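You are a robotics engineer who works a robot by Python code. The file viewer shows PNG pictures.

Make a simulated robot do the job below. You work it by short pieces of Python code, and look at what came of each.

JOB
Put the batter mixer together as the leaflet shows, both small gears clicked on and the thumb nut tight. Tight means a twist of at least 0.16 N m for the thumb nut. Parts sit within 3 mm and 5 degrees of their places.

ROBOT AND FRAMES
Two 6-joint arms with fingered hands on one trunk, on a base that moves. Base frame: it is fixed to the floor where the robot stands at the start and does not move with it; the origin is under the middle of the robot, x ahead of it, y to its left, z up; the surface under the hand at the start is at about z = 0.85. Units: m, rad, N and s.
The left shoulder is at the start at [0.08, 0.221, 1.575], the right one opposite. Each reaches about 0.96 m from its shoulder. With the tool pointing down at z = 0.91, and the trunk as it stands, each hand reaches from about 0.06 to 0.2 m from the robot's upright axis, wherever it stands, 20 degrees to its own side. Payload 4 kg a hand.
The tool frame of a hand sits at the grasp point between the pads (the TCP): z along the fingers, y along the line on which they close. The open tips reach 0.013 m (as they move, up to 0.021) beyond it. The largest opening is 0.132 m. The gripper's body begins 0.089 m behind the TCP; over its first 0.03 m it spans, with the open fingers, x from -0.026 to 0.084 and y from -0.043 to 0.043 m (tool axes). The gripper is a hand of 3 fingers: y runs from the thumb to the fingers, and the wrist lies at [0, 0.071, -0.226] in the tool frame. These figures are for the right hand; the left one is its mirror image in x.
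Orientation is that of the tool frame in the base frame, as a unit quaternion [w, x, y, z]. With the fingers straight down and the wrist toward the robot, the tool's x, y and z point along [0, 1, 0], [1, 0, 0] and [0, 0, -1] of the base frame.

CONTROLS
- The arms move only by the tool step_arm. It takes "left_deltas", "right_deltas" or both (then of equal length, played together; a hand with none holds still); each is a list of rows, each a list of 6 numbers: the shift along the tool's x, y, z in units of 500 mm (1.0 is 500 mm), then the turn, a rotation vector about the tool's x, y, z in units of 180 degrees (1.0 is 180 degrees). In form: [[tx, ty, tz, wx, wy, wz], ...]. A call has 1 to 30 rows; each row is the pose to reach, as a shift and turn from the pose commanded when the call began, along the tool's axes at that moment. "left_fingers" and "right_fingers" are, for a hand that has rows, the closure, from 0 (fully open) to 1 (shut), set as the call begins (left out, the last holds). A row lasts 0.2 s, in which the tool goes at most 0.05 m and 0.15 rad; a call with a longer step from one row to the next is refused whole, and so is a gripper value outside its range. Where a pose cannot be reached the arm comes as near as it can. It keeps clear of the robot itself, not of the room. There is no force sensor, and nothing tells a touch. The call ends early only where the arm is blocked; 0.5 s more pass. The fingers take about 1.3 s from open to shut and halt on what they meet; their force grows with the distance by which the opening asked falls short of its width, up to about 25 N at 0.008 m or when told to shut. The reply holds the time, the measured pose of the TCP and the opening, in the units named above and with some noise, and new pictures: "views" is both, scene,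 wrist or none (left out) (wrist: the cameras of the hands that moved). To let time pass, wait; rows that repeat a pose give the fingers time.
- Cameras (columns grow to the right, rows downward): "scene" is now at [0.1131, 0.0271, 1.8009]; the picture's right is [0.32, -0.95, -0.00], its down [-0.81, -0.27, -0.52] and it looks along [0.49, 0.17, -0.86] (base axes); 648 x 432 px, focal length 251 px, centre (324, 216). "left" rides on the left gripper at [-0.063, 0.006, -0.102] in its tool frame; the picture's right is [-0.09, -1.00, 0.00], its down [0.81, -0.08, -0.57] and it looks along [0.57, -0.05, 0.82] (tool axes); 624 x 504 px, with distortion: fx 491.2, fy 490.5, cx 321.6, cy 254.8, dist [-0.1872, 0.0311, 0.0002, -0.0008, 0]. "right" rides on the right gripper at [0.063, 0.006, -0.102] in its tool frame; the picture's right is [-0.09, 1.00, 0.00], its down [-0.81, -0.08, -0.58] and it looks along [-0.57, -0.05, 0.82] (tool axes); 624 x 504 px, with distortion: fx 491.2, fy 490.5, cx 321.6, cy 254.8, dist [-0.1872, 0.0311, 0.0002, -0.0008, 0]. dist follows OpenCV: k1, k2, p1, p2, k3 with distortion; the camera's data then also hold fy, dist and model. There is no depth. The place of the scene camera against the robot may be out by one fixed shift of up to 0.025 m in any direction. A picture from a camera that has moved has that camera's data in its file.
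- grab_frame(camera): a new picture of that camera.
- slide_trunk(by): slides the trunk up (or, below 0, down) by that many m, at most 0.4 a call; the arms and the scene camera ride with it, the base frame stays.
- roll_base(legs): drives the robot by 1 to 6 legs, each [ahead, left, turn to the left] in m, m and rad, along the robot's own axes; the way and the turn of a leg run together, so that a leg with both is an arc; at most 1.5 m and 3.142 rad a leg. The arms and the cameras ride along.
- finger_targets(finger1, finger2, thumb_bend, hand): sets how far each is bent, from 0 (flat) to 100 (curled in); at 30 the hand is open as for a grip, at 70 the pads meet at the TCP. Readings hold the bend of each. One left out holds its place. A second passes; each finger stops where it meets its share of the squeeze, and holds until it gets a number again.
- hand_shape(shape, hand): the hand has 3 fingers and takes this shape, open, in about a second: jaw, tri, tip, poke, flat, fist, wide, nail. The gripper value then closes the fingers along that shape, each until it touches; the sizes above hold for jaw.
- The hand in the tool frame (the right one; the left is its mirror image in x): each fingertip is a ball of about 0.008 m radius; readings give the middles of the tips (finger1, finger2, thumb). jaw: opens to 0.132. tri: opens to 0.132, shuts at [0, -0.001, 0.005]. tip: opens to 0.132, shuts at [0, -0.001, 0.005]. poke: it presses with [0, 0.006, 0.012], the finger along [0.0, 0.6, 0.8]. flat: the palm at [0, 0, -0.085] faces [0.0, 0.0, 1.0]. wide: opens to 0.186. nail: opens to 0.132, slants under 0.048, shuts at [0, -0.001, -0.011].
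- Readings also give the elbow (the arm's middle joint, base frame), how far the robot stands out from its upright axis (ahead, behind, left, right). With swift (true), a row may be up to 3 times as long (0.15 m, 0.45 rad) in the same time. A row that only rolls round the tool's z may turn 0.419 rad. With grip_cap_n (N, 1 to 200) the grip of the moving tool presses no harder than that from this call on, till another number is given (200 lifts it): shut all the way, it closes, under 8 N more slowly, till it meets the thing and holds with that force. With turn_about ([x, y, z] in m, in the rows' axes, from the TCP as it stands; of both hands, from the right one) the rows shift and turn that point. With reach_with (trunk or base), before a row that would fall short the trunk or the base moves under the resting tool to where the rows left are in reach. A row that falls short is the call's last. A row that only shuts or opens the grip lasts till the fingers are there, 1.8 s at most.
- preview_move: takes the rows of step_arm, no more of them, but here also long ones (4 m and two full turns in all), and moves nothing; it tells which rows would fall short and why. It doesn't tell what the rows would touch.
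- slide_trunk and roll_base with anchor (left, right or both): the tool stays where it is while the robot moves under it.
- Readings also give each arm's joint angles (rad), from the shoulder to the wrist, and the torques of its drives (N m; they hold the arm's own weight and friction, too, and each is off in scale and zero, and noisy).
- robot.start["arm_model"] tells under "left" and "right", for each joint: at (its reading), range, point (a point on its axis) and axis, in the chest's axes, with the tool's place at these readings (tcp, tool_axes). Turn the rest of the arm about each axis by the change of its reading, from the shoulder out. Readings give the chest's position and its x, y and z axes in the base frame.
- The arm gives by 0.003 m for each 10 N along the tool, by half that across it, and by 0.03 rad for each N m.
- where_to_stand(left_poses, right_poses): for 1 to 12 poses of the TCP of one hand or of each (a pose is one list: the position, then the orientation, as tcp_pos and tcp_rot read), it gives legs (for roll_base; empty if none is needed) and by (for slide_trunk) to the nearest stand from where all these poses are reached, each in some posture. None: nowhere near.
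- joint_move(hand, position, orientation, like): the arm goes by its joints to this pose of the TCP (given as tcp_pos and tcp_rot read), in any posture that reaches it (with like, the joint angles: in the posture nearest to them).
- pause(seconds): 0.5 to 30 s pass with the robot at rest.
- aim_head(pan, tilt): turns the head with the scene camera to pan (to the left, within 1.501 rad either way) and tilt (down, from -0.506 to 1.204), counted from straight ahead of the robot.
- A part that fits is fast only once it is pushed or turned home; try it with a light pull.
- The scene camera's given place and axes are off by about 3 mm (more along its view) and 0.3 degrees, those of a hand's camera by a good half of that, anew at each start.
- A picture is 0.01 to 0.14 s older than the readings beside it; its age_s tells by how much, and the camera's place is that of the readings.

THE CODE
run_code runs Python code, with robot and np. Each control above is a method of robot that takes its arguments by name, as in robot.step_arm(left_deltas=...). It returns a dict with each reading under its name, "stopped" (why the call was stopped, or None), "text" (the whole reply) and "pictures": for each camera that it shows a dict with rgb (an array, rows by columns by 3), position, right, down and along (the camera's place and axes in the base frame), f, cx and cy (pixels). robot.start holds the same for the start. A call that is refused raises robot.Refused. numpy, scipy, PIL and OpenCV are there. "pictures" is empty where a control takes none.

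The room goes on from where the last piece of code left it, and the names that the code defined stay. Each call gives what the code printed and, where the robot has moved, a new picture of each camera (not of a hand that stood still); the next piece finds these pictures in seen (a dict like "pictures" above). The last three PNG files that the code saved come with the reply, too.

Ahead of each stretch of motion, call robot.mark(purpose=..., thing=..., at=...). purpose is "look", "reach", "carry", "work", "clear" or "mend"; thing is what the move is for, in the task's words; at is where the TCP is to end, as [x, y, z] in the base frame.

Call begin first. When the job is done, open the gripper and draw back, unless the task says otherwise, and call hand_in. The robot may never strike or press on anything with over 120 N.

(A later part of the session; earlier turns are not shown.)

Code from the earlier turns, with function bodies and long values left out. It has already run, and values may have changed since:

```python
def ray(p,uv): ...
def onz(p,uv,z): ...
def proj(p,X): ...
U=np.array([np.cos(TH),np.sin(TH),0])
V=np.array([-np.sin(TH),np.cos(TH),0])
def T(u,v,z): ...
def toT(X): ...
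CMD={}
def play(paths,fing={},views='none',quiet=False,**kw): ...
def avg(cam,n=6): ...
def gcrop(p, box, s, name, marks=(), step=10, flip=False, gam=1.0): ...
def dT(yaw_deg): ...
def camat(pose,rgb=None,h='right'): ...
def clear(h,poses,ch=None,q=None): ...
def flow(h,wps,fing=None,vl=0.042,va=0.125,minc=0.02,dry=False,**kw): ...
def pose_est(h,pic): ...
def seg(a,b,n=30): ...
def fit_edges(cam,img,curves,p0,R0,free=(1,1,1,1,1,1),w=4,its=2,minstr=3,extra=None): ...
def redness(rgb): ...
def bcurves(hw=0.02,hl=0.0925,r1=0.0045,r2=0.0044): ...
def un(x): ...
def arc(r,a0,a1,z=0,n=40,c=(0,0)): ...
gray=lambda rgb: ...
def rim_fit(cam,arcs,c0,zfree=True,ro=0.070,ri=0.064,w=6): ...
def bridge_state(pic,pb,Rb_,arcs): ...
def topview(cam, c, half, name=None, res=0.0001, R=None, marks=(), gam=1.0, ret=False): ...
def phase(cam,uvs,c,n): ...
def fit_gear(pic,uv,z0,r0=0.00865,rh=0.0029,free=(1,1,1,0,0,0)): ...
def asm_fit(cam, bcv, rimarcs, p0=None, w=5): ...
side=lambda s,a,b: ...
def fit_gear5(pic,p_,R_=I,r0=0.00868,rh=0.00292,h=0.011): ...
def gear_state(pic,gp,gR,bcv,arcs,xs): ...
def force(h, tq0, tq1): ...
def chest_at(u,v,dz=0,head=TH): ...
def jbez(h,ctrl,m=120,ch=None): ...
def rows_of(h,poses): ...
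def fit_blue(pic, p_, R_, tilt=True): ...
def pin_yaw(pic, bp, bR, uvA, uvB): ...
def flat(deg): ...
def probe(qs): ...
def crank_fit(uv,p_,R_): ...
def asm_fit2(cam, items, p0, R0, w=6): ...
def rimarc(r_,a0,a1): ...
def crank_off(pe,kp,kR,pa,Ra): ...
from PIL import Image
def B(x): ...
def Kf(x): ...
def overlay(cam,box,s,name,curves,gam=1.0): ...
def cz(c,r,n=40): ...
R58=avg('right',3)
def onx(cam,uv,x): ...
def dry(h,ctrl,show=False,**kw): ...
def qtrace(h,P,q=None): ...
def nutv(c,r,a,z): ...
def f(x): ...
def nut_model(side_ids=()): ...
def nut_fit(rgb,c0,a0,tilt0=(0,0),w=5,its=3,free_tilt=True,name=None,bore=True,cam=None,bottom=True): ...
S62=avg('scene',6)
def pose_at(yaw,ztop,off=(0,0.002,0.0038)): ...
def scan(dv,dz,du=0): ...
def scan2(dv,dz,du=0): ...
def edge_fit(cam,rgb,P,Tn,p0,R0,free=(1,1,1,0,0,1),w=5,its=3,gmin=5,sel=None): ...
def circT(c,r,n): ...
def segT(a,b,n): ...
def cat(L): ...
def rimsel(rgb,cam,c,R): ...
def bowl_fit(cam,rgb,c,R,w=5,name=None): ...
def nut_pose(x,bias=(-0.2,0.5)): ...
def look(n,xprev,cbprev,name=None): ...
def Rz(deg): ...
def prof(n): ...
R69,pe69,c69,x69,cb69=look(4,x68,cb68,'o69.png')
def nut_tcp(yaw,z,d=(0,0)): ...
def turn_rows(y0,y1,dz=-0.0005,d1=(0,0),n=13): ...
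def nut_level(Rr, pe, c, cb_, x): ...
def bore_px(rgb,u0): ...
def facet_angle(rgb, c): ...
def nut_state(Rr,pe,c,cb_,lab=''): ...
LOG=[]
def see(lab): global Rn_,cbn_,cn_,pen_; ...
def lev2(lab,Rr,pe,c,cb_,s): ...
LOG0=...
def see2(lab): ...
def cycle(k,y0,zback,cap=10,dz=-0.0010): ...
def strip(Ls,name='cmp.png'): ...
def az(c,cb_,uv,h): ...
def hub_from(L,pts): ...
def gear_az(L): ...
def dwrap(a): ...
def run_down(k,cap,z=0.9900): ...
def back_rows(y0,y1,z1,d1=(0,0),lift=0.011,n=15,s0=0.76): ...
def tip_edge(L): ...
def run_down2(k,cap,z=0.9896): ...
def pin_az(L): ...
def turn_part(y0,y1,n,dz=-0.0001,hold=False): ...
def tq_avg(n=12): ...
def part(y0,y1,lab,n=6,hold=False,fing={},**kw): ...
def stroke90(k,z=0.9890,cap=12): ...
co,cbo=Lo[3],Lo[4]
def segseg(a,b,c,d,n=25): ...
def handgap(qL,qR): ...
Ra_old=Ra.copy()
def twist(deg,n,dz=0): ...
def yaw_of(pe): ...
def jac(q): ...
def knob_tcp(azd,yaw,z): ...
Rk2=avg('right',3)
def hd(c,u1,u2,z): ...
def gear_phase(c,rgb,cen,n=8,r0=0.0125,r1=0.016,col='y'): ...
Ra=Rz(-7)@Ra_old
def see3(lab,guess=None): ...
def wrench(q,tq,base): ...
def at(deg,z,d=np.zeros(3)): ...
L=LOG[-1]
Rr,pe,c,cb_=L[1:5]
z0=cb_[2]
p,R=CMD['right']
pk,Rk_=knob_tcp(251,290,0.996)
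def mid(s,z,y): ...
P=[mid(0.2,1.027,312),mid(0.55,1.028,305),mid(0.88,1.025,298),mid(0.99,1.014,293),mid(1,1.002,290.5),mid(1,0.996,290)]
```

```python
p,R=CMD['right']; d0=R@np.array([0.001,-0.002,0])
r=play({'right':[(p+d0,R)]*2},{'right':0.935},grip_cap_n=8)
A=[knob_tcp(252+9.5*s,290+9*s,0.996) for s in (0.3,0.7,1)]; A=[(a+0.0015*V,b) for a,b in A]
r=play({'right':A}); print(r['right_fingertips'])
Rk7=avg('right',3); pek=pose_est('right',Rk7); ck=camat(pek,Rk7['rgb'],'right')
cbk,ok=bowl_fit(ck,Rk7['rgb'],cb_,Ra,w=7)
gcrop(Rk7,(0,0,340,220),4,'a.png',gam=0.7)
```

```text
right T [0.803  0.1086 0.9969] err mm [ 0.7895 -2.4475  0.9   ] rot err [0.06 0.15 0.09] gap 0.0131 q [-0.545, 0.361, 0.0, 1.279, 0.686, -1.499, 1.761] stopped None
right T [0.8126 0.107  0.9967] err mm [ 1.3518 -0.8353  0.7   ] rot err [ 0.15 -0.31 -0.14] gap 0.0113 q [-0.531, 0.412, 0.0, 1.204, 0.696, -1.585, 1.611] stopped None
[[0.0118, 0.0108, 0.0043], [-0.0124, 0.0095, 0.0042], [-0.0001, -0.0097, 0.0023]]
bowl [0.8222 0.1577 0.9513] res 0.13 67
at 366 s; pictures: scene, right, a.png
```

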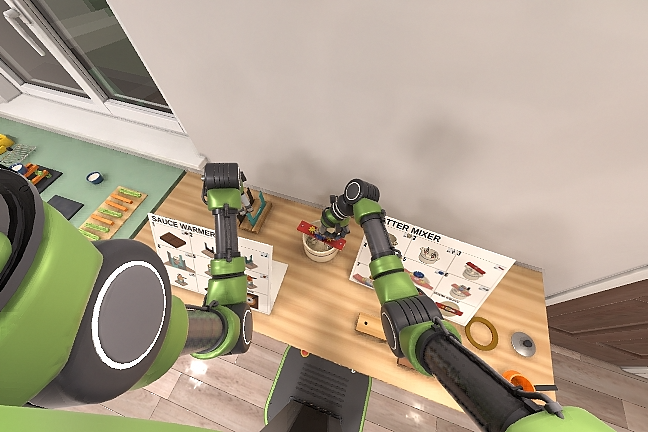

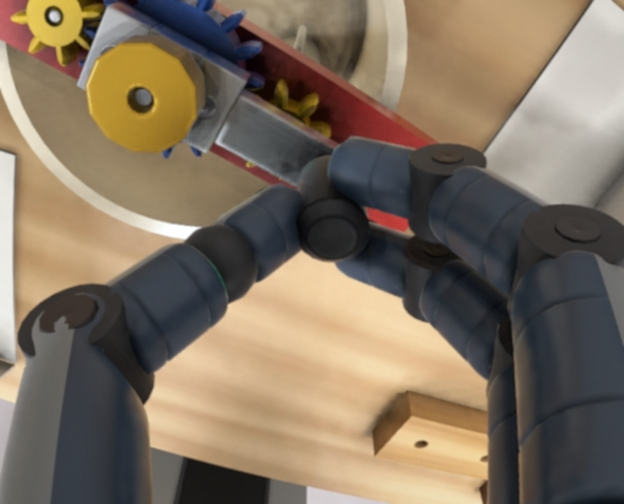

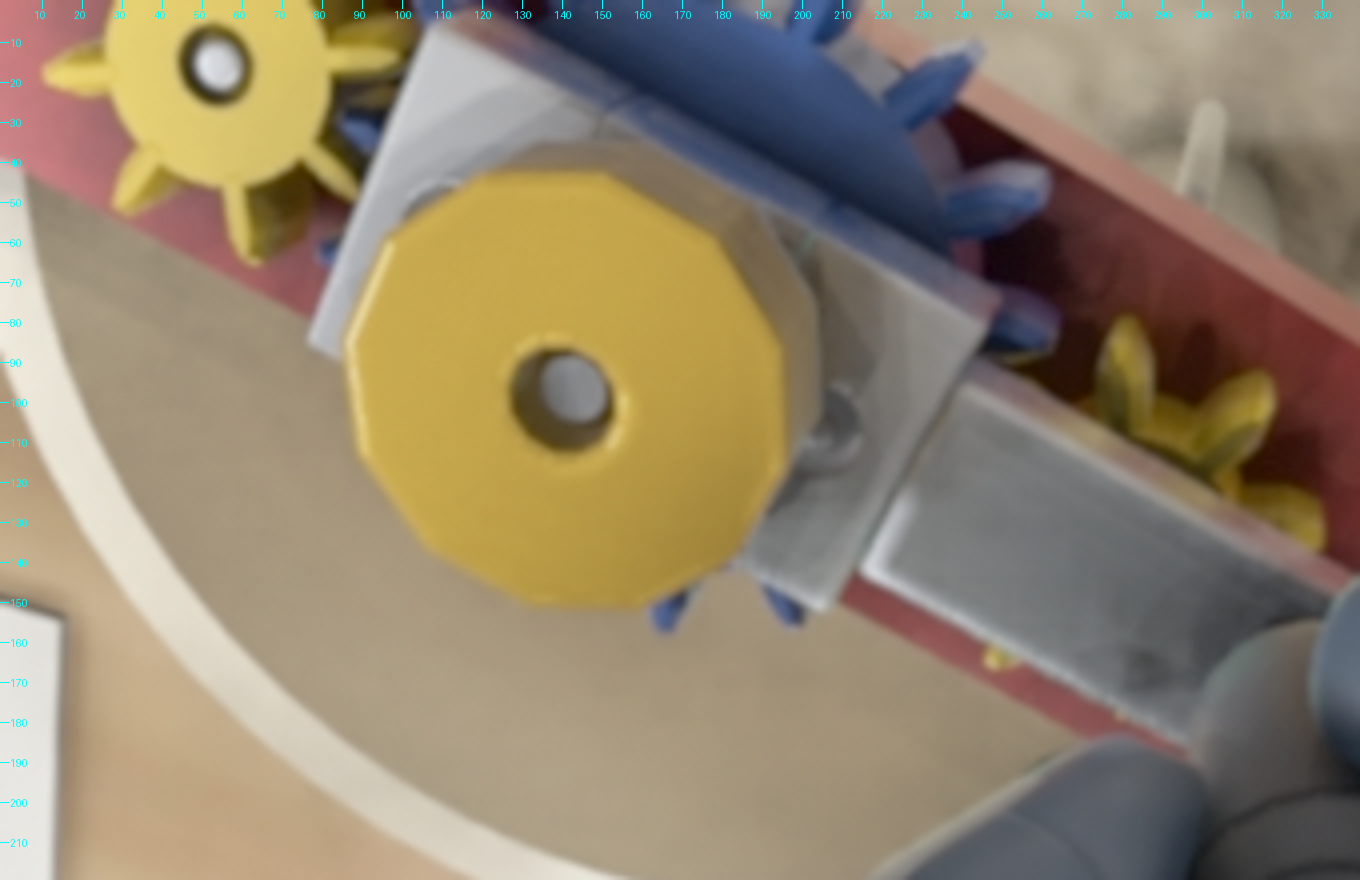

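```python
z0=cbk[2]
print('bridge',hd(ck,(6,42),(268,184.5),z0),hd(ck,(243,21),(338,84.5),z0))
print('hub',hd(ck,(107,7),(247,81),z0+0.021),'arm',hd(ck,(215,142),(295,185.5),z0+0.019),hd(ck,(241,96),(328,151),z0+0.019))
print('far gear',[round(hd(ck,(53.3,16),u,z0+0.0112)%45,1) for u in [(98,13.5),(89,48.5),(63,65),(29,51.5),(11,18)]])
G2=cbk+0.036*(np.cos(np.radians(261.2))*U+np.sin(np.radians(261.2))*V)+np.array([0,0,0.0112]); g2=proj(ck,G2)[0]; print(g2)
print('near gear',[round(hd(ck,g2,u,z0+0.0112)%45,1) for u in [(279,93),(316,104),(329,138),(249,164)]])
```

```text
bridge 260.5 258.8
hub 262.4 arm 261.5 259.0
far gear [20.7, 20.4, 23.5, 21.1, 19.1]
[278.3119 137.9312]
near gear [20.4, 21.2, 23.3, 20.4]
at 366 s; pictures: none, as the robot has not moved
```

```python
def ka(a,y):
    q,R=knob_tcp(a,y,0.996); return q+0.0015*V,R
robot.mark(purpose='mend',thing='small gears',at=list(ka(260.5,298)[0]))
r=play({'right':[ka(264,301.5),ka(267,304.5),ka(268.3,305.8),ka(268.3,305.8),ka(265,302.5),ka(261.5,299),ka(259.8,297.3)]})
Rk8=avg('right',3); pek=pose_est('right',Rk8); ck=camat(pek,Rk8['rgb'],'right')
cbk,ok=bowl_fit(ck,Rk8['rgb'],cb_,Ra,w=7)
gcrop(Rk8,(0,0,340,220),4,'a.png',gam=0.7)
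```

```text
right T [0.8098 0.106  0.9963] err mm [ 0.0605 -2.0986  0.3   ] rot err [-0.2   0.16  0.28] gap 0.0088 q [-0.532, 0.405, 0.0, 1.211, 0.696, -1.574, 1.637] stopped None
bowl [0.8218 0.1577 0.9515] res 0.24 65
at 368 s; pictures: scene, a.png
```

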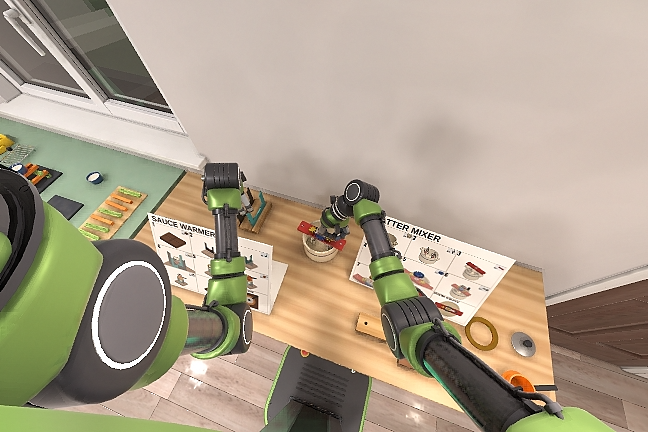

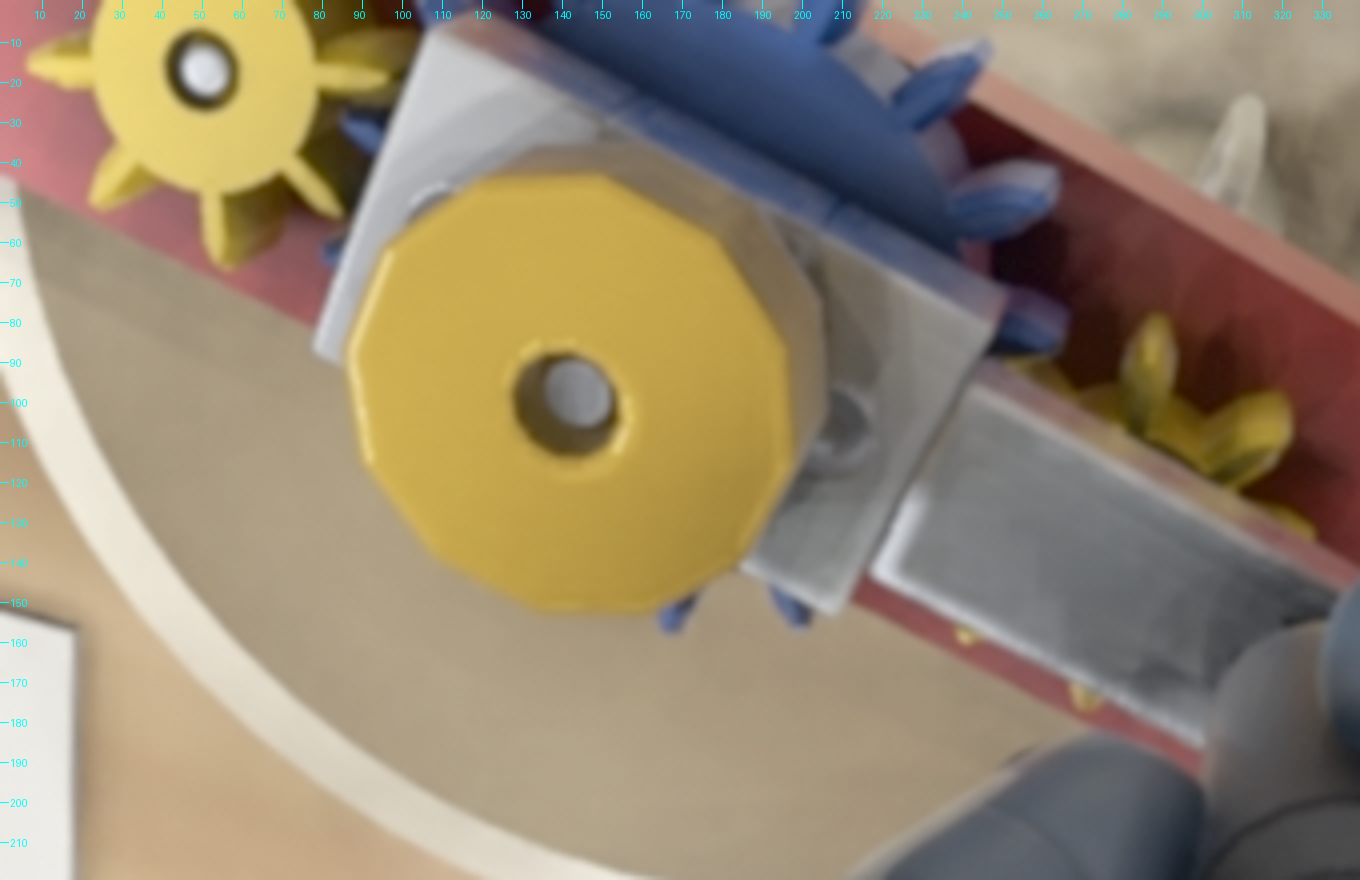

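```python
z0=cbk[2]
print('bridge',hd(ck,(5,47),(268,183),z0),hd(ck,(244,23),(338,82),z0))
print('hub',hd(ck,(107,7.5),(248,80),z0+0.021),'arm',hd(ck,(217,143),(299,186),z0+0.019))
print('far gear',[round(hd(ck,(49.5,17),u,z0+0.0112)%45,1) for u in [(95.5,18.5),(84,53),(56,66),(23,50),(7,15.5)]])
G2=cbk+0.036*(np.cos(np.radians(261))*U+np.sin(np.radians(261))*V)+np.array([0,0,0.0112]); g2=proj(ck,G2)[0]
print('near gear',[round(hd(ck,g2,u,z0+0.0112)%45,1) for u in [(287,93),(320.5,110),(241,158),(271,175)]])
```

```text
bridge 260.4 259.1
hub 261.7 arm 261.0
far gear [14.7, 14.5, 17.5, 15.4, 13.4]
near gear [9.6, 8.6, 9.4, 9.3]
at 368 s; pictures: none, as the robot has not moved
```

```python
p,R=CMD['right']
robot.mark(purpose='clear',thing='crank',at=list(T(0.70,0.12,1.12)))
P=[(p,R),(p+np.array([0,0,0.008]),R),(p+np.array([0,0,0.028]),R),(p+np.array([0,0,0.05])+0.015*V,dT(294)),(p+np.array([0,0,0.068])+0.035*V,dT(290)),(p+np.array([0,0,0.075])+0.042*V,dT(288))]
print(clear('right',P))
r=play({'right':P},{'right':0.55},grip_cap_n=200)
Rf=avg('right',5); pef=pose_est('right',Rf); cf=camat(pef,Rf['rgb'],'right')
cbf,ok=bowl_fit(cf,Rf['rgb'],cb_,Ra,w=7)
gcrop(Rf,(110,0,530,250),3,'a.png',gam=0.8,step=20)
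```

```text
clearance {'sauce': (0.117, 'fing', 5), 'mixer': (0.029, 'fing', 2)} ik err 0.0 q end [-0.6   0.46  0.    1.34  0.67 -1.57  1.93]
0.029
right T [0.81   0.1486 1.0713] err mm [ 0.295 -1.476  0.3  ] rot err [ 0.01 -0.36  0.02] gap 0.0585 q [-0.604, 0.442, 0.0, 1.374, 0.66, -1.578, 1.941] stopped None
bowl [0.8215 0.1576 0.9521] res 0.14 97
at 370 s; pictures: scene, right, a.png
```

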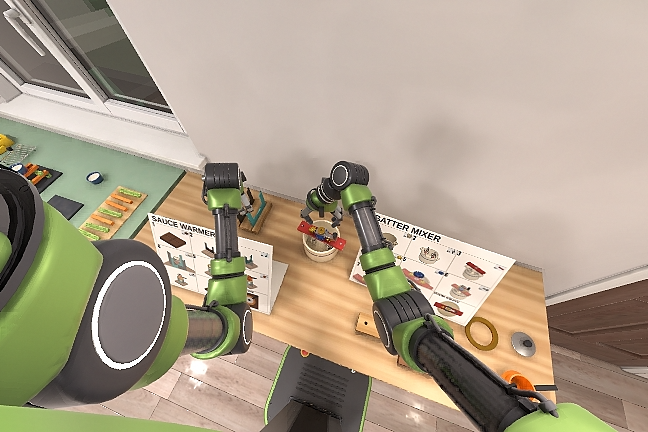

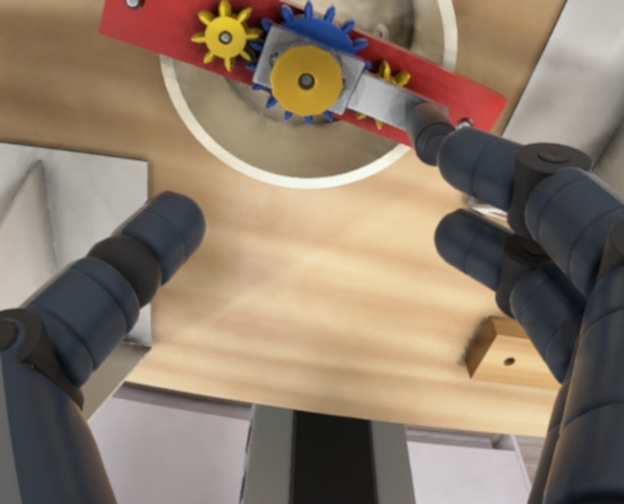

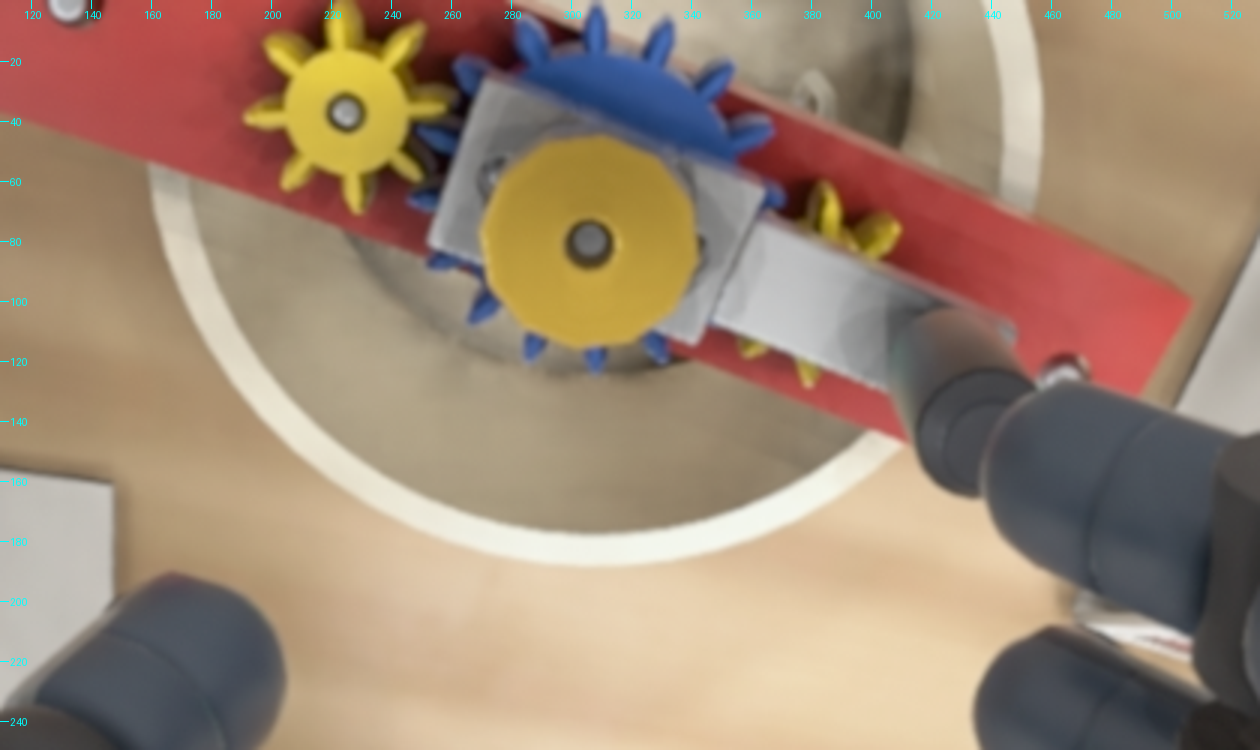

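```python
Rb0=Rz(-9.3)@Ra_old
P_,T_=cat([segT((-0.09,-0.02,0),(-0.02,-0.02,0),25),segT((0.02,-0.02,0),(0.045,-0.02,0),8),segT((0.03,0.02,0),(0.09,0.02,0),25),segT((0.092,0.019,0),(0.092,0.0,0),8),segT((-0.092,-0.019,0),(-0.092,0.0,0),8),segT((-0.09,0.02,0),(-0.02,0.02,0),25),segT((0.03,-0.02,0),(0.09,-0.02,0),25)])
cB,RB_,res,ok=edge_fit(cf,Rf['rgb'],P_,T_,cbf,Rb0,free=(1,1,1,0,0,1),w=3)
print('bridge - rim model',(1000*(toT(cB)-toT(cbf))).round(2),'heading',np.degrees(np.arctan2(*toT(RB_[:,0])[[1,0]]))%360,res,ok.sum())
# far gear height: ray met with its axis
for nm,c_,cb2,uv in [('Rk8',ck,cbk,(49.5,17)),('Rf',cf,cbf,(224.3,37.3))]:
    ax=cb2+(cB-cbf)*[1,1,0]-0.036*RB_[:,0]; d=ray(c_,uv); o=c_['position']; t=((ax-o)[:2]@d[:2])/(d[:2]@d[:2]); print(nm,'far gear top',round(1000*((o+t*d)[2]-cb2[2]),1))
# near gear: project its tooth tips for the clicked height
def tips(cb2,ph,h,sg=1):
    G=cb2+(cB-cbf)*[1,1,0]+sg*0.036*RB_[:,0]+np.array([0,0,h]); a=np.radians(ph+45*np.arange(8))
    return np.vstack([G+r_*(np.cos(a)[:,None]*U+np.sin(a)[:,None]*V) for r_ in np.linspace(0.008,0.0135,6)])
overlay(ck,(0,0,340,220),4,'a.png',[(tips(cbk,9.3,0.0112),'red'),(tips(cbk,15,0.0112,-1),'red')],0.7)
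overlay(cf,(100,0,520,200),3,'b.png',[(cB+P_[ok]@RB_.T,'lime'),(tips(cbf,9.3,0.0112),'red'),(tips(cbf,15,0.0112,-1),'red')],0.7)
tl=[]
for Rr,u in [(R58,(596,12)),(R69,(431,101)),(Rk2,(291,113)),(LOG0[3][1],(376,263)),(Rk8,(50,20)),(Rf,(224,37))]:
    tl.append(np.array(Image.fromarray(np.clip(Rr['rgb'],0,255).astype(np.uint8)).crop((u[0]-20,u[1]-20,u[0]+20,u[1]+20)).resize((240,240),Image.BICUBIC)))
Image.fromarray(np.hstack(tl)).save('c.png')
```

```text
bridge - rim model [ 9.01 51.6  -3.4 ] heading 261.2184497275493 0.19955161345365002 19
Rk8 far gear top -55.1
Rf far gear top -72.2
at 370 s; pictures: a.png, b.png, c.png
```

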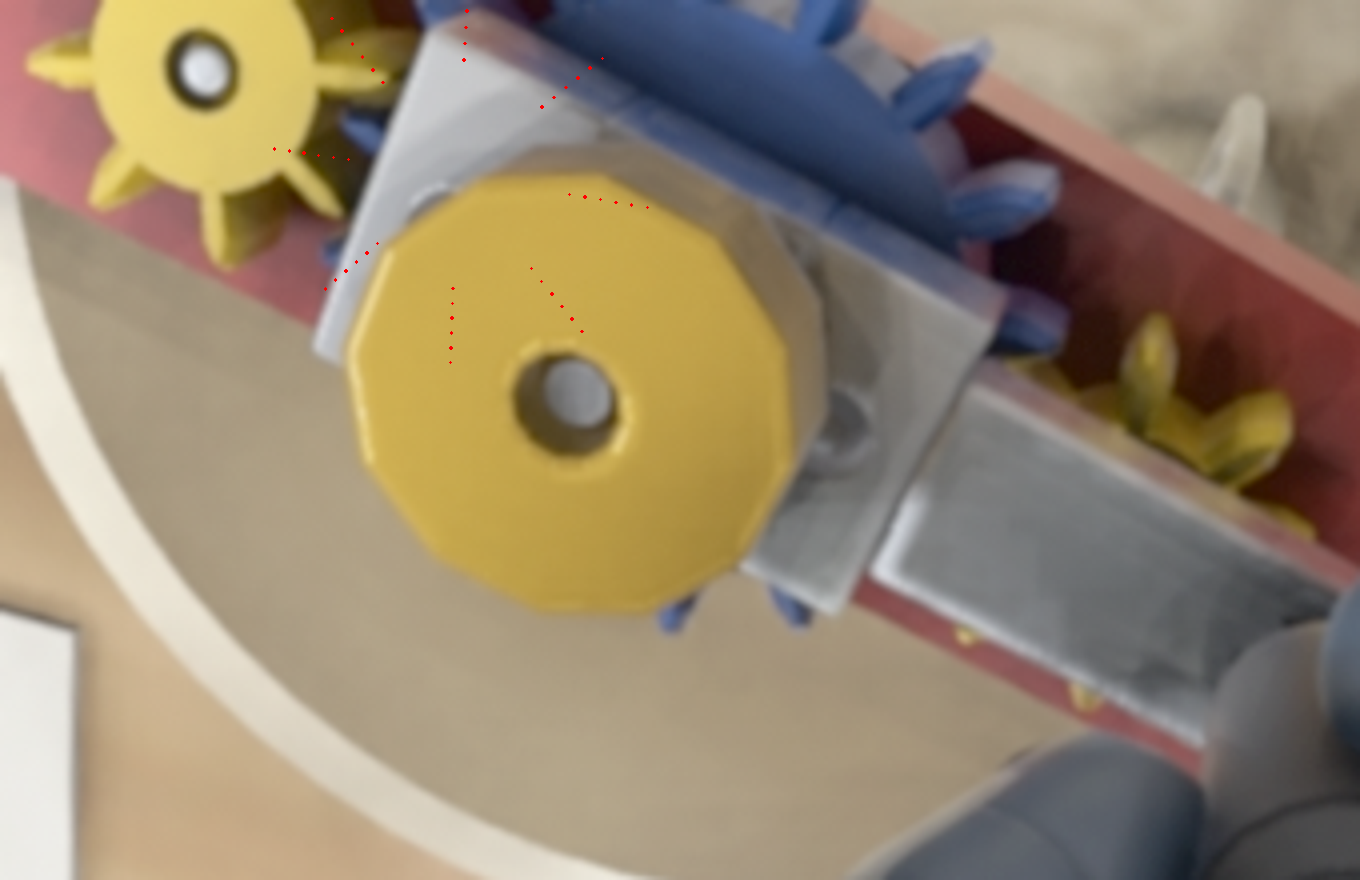

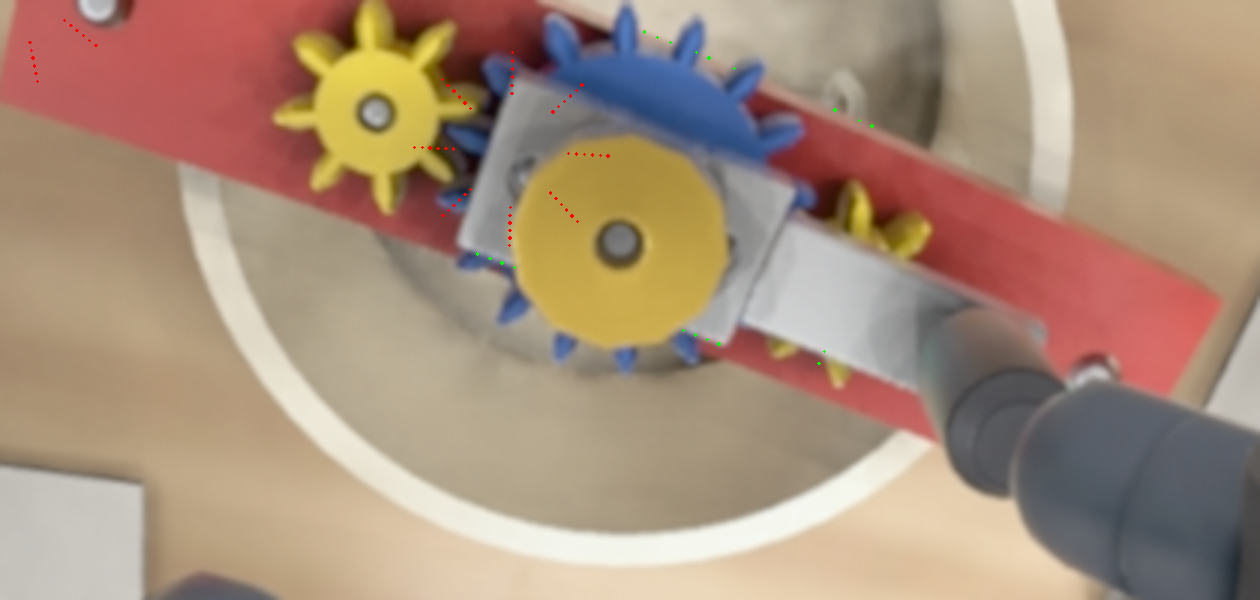

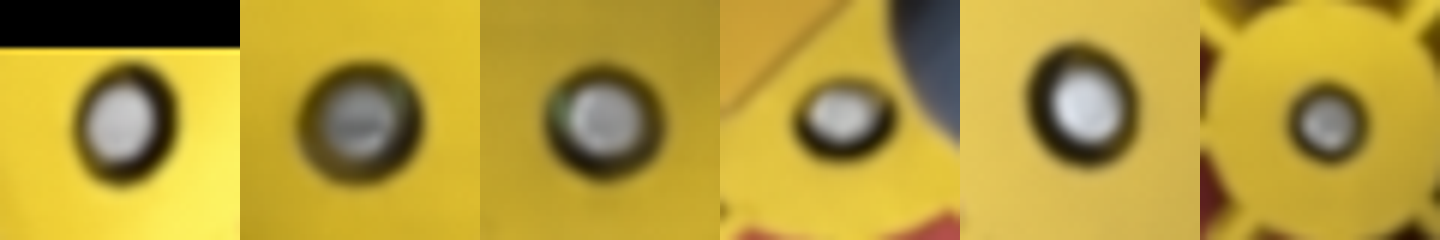

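```python
RB_=Rz(-9.3)@Ra_old; cB=cbf.copy()
for uv in [(100.3,34),(506.5,98.3),(133.5,1.5),(464,124.5)]:
    print(uv,(1000*RB_.T@(onz(cf,uv,cbf[2])-cbf)).round(1))
print('before (open18):',[(1000*(Rz(-4.5)@Ra_old).T@(onz(co,uv,cbo[2])-cbo)).round(1) for uv in [(59,212.5),(115.5,243.5),(579.5,74),(621,122),(608,5)]])
for nm,c_,cb2,uv in [('Rk8',ck,cbk,(49.5,17)),('Rf',cf,cbf,(224.3,37.3))]:
    print(nm,'far gear',(1000*RB_.T@(onz(c_,uv,cb2[2]+0.0112)-cb2)).round(1))
print('nut',(1000*RB_.T@(onz(cf,(305.5,81),cbf[2]+0.0315)-cbf)).round(1))
overlay(ck,(0,0,340,220),4,'a.png',[(tips(cbk,9.3,0.0112),'red'),(tips(cbk,15,0.0112,-1),'red')],0.7)
overlay(cf,(100,0,520,200),3,'b.png',[(tips(cbf,9.3,0.0112),'red'),(tips(cbf,15,0.0112,-1),'red')],0.7)
```

```text
(100.3, 34) [-90.9  21.2   0. ]
(506.5, 98.3) [ 92.3 -21.9   0. ]
(133.5, 1.5) [-79.5   2.5   0. ]
(464, 124.5) [80.2 -1.9  0. ]
before (open18): [array([-92.8, -17.9,   0. ]), array([-80.9,   1. ,   0. ]), array([80.8,  0.3,  0. ]), array([92.8, 20.4,  0. ]), array([ 93. , -17.5,   0. ])]
Rk8 far gear [-36.1   1.1 -11.2]
Rf far gear [-35.9   1.3 -11.2]
nut [  0.8   0.9 -31.5]
at 370 s; pictures: a.png, b.png
```

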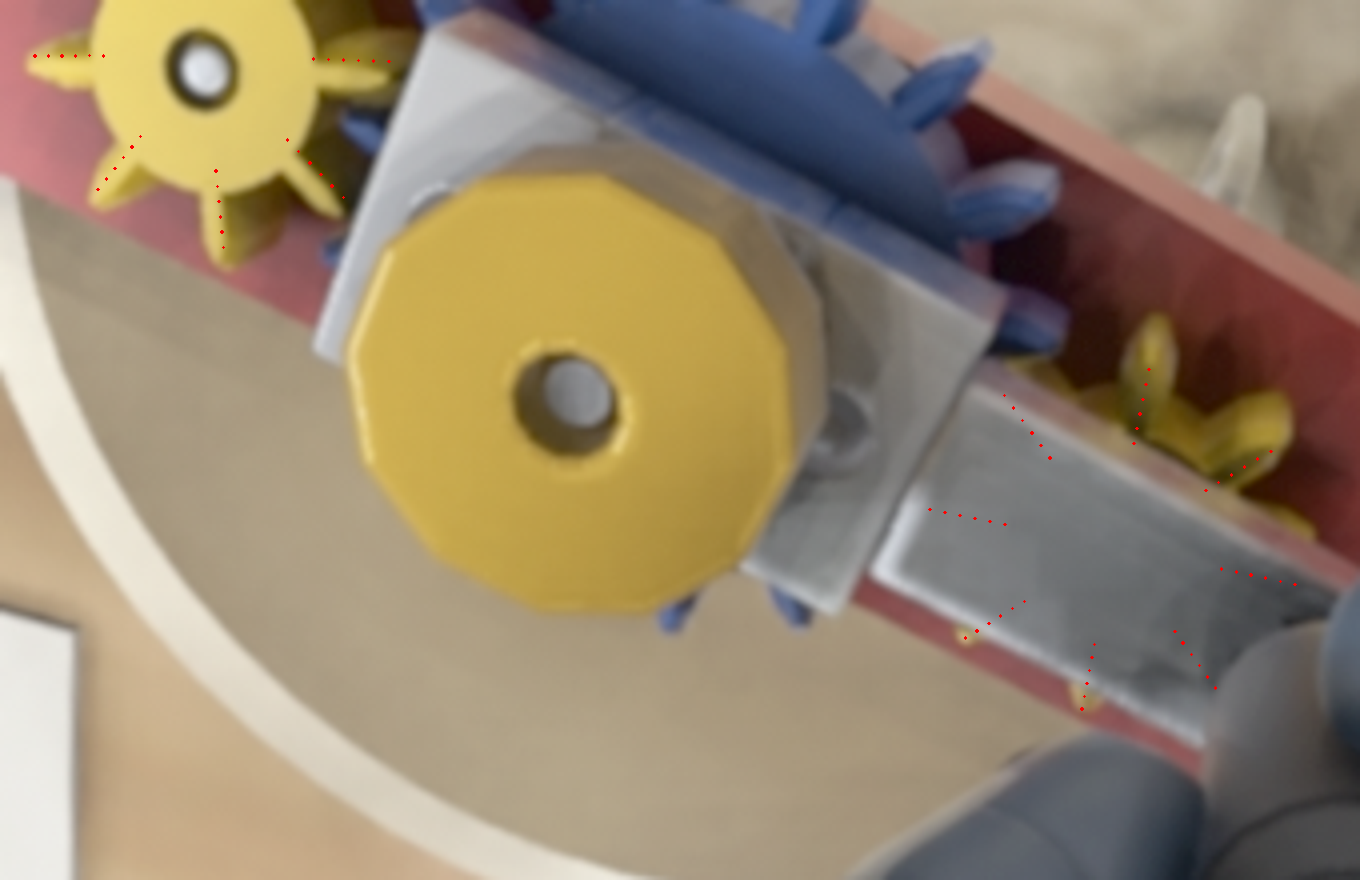

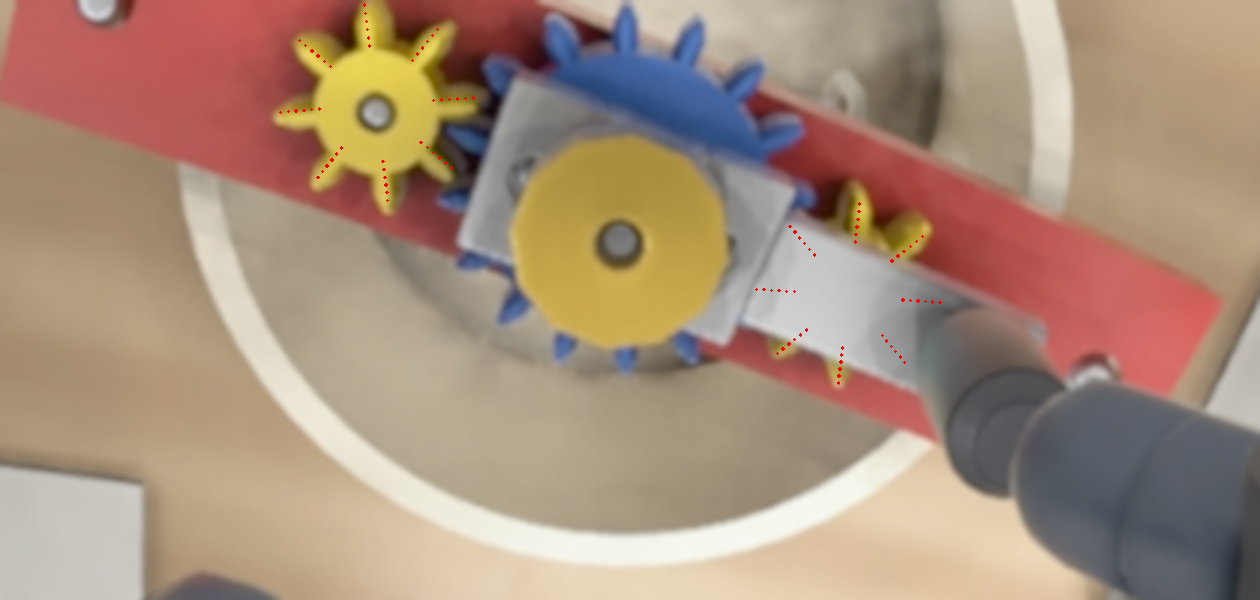

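```python
ctrl=[(T(0.79,0.14,1.11),dT(283)),(T(0.68,0.07,1.13),dT(255))]
P=dry('right',ctrl); print(qtrace('right',P)[-1].round(2))
robot.mark(purpose='clear',thing='batter mixer',at=list(ctrl[-1][0]))
r=flow('right',ctrl,fing=0.4)
Sf=avg('scene',8)
gcrop(Sf,(270,190,380,280),10,'a.png')
a=np.clip(S62['rgb'],0,255).astype(np.uint8); b=np.clip(Sf['rgb'],0,255).astype(np.uint8)
Image.fromarray(np.vstack([a[170:420,130:580],b[170:420,130:580]])).resize((1125,1250),Image.LANCZOS).save('b.png')
```

```text
clearance {'sauce': (0.102, 'fing', 2), 'mixer': (0.074, 'fing', 0)} ik err 0.0 q end [-0.68  0.03  0.    2.12  0.39 -1.55  2.62] 6
[-0.68  0.03  0.    2.12  0.39 -1.55  2.62]
clearance {'sauce': (0.102, 'fing', 2), 'mixer': (0.074, 'fing', 0)} ik err 0.0 q end [-0.68  0.03  0.    2.12  0.39 -1.55  2.62]
right T [0.6809 0.0675 1.1314] err mm [ 0.9075 -2.5333  1.4   ] rot err [ 0.46  0.03 -0.07] gap 0.079 q [-0.679, 0.016, 0.0, 2.14, 0.391, -1.553, 2.623] stopped None
at 372 s; pictures: scene, right, a.png, b.png
```

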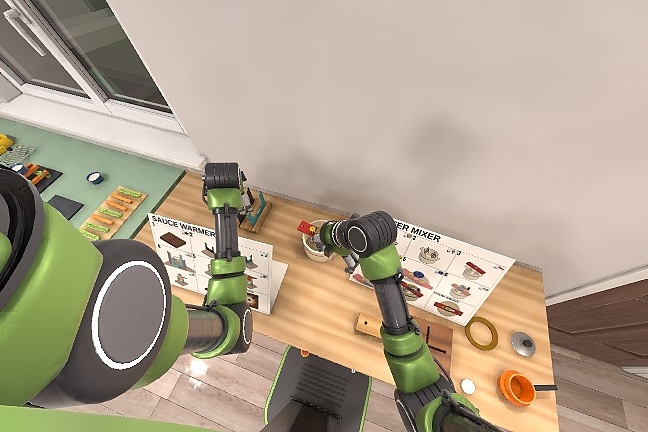

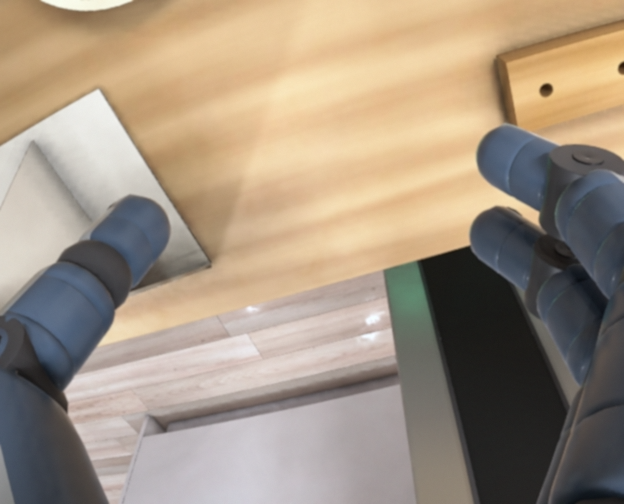

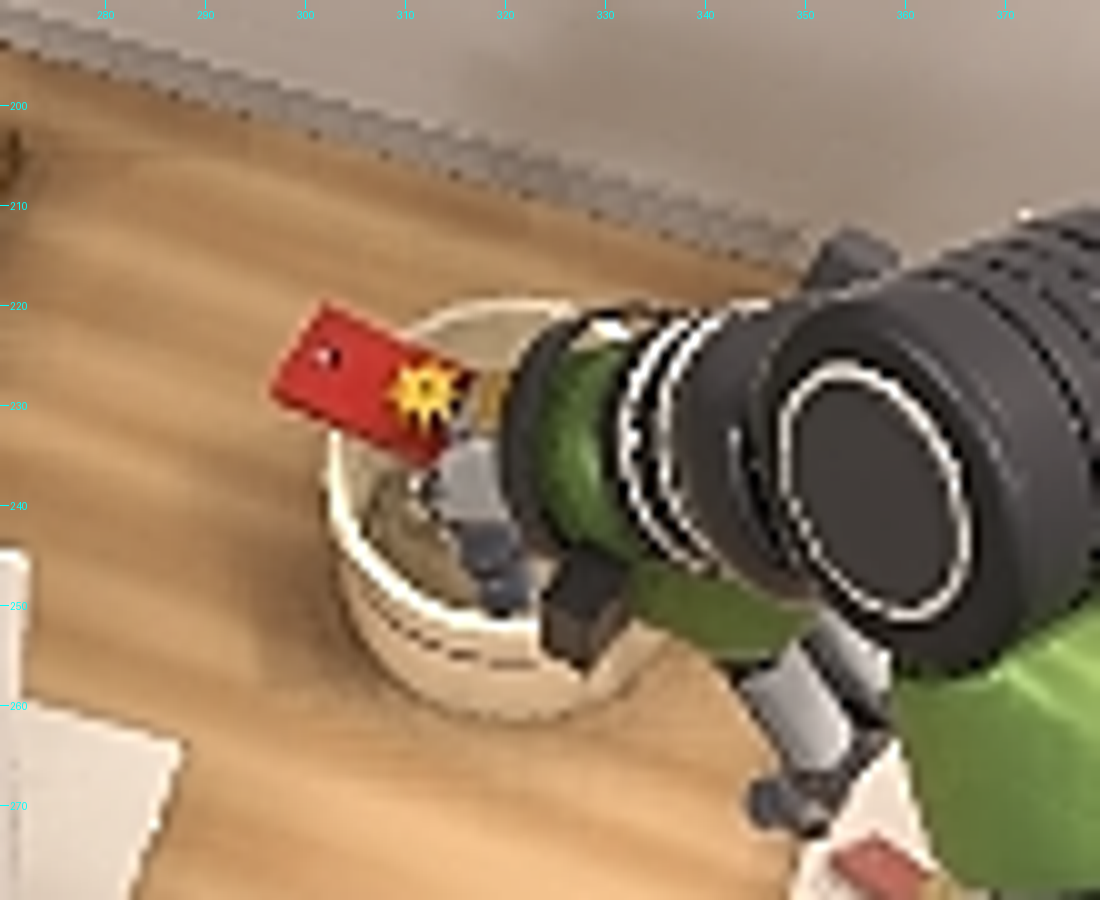

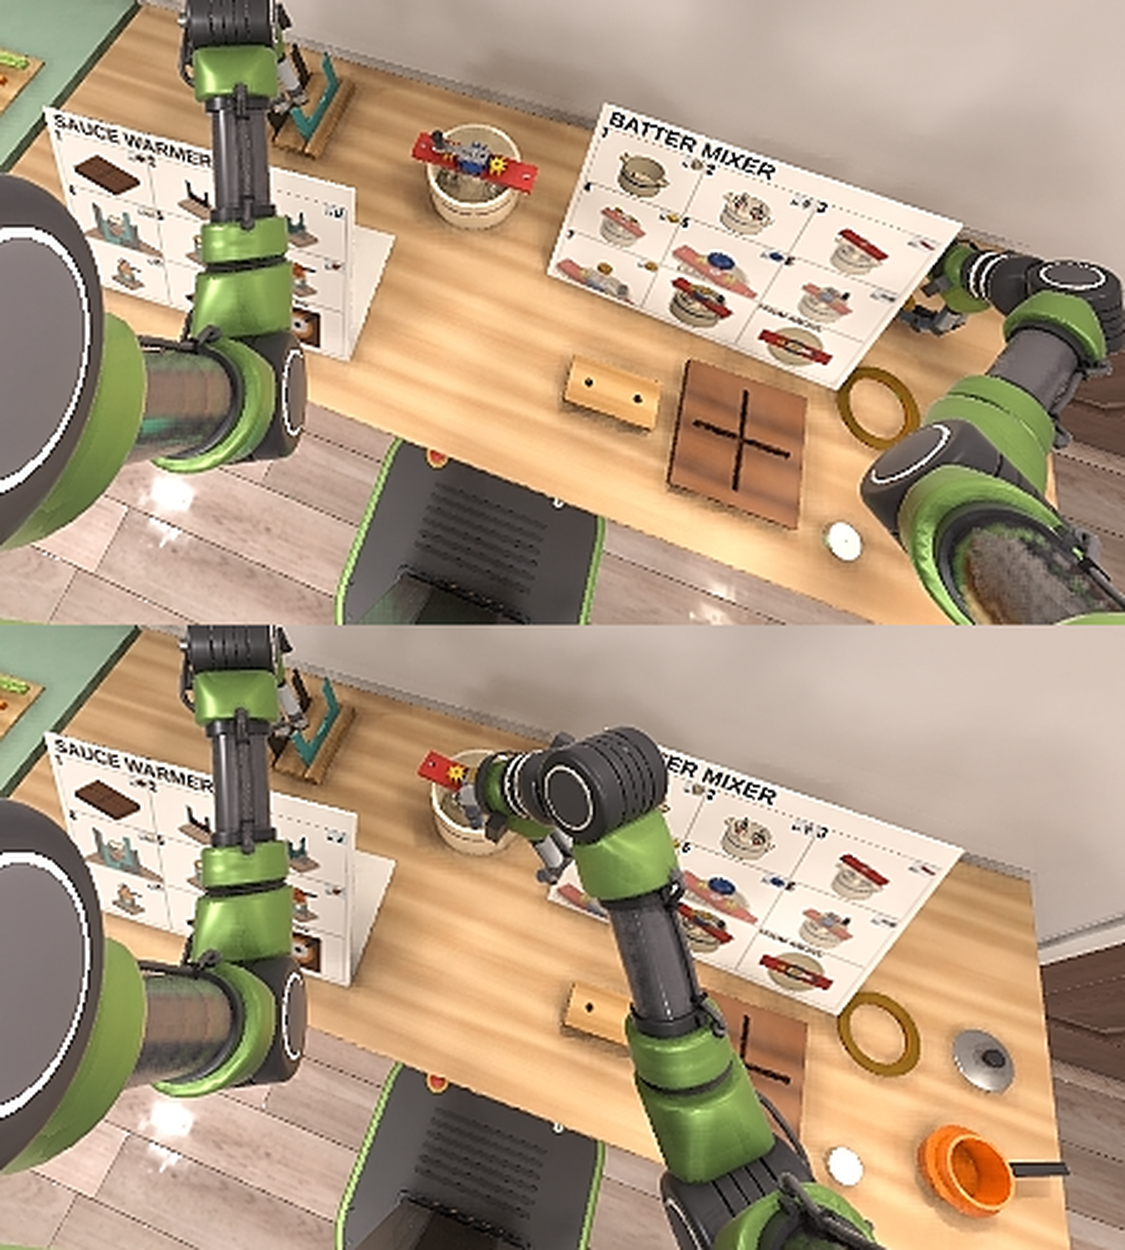

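Request:
hand_in()

```text
Handed in.
```

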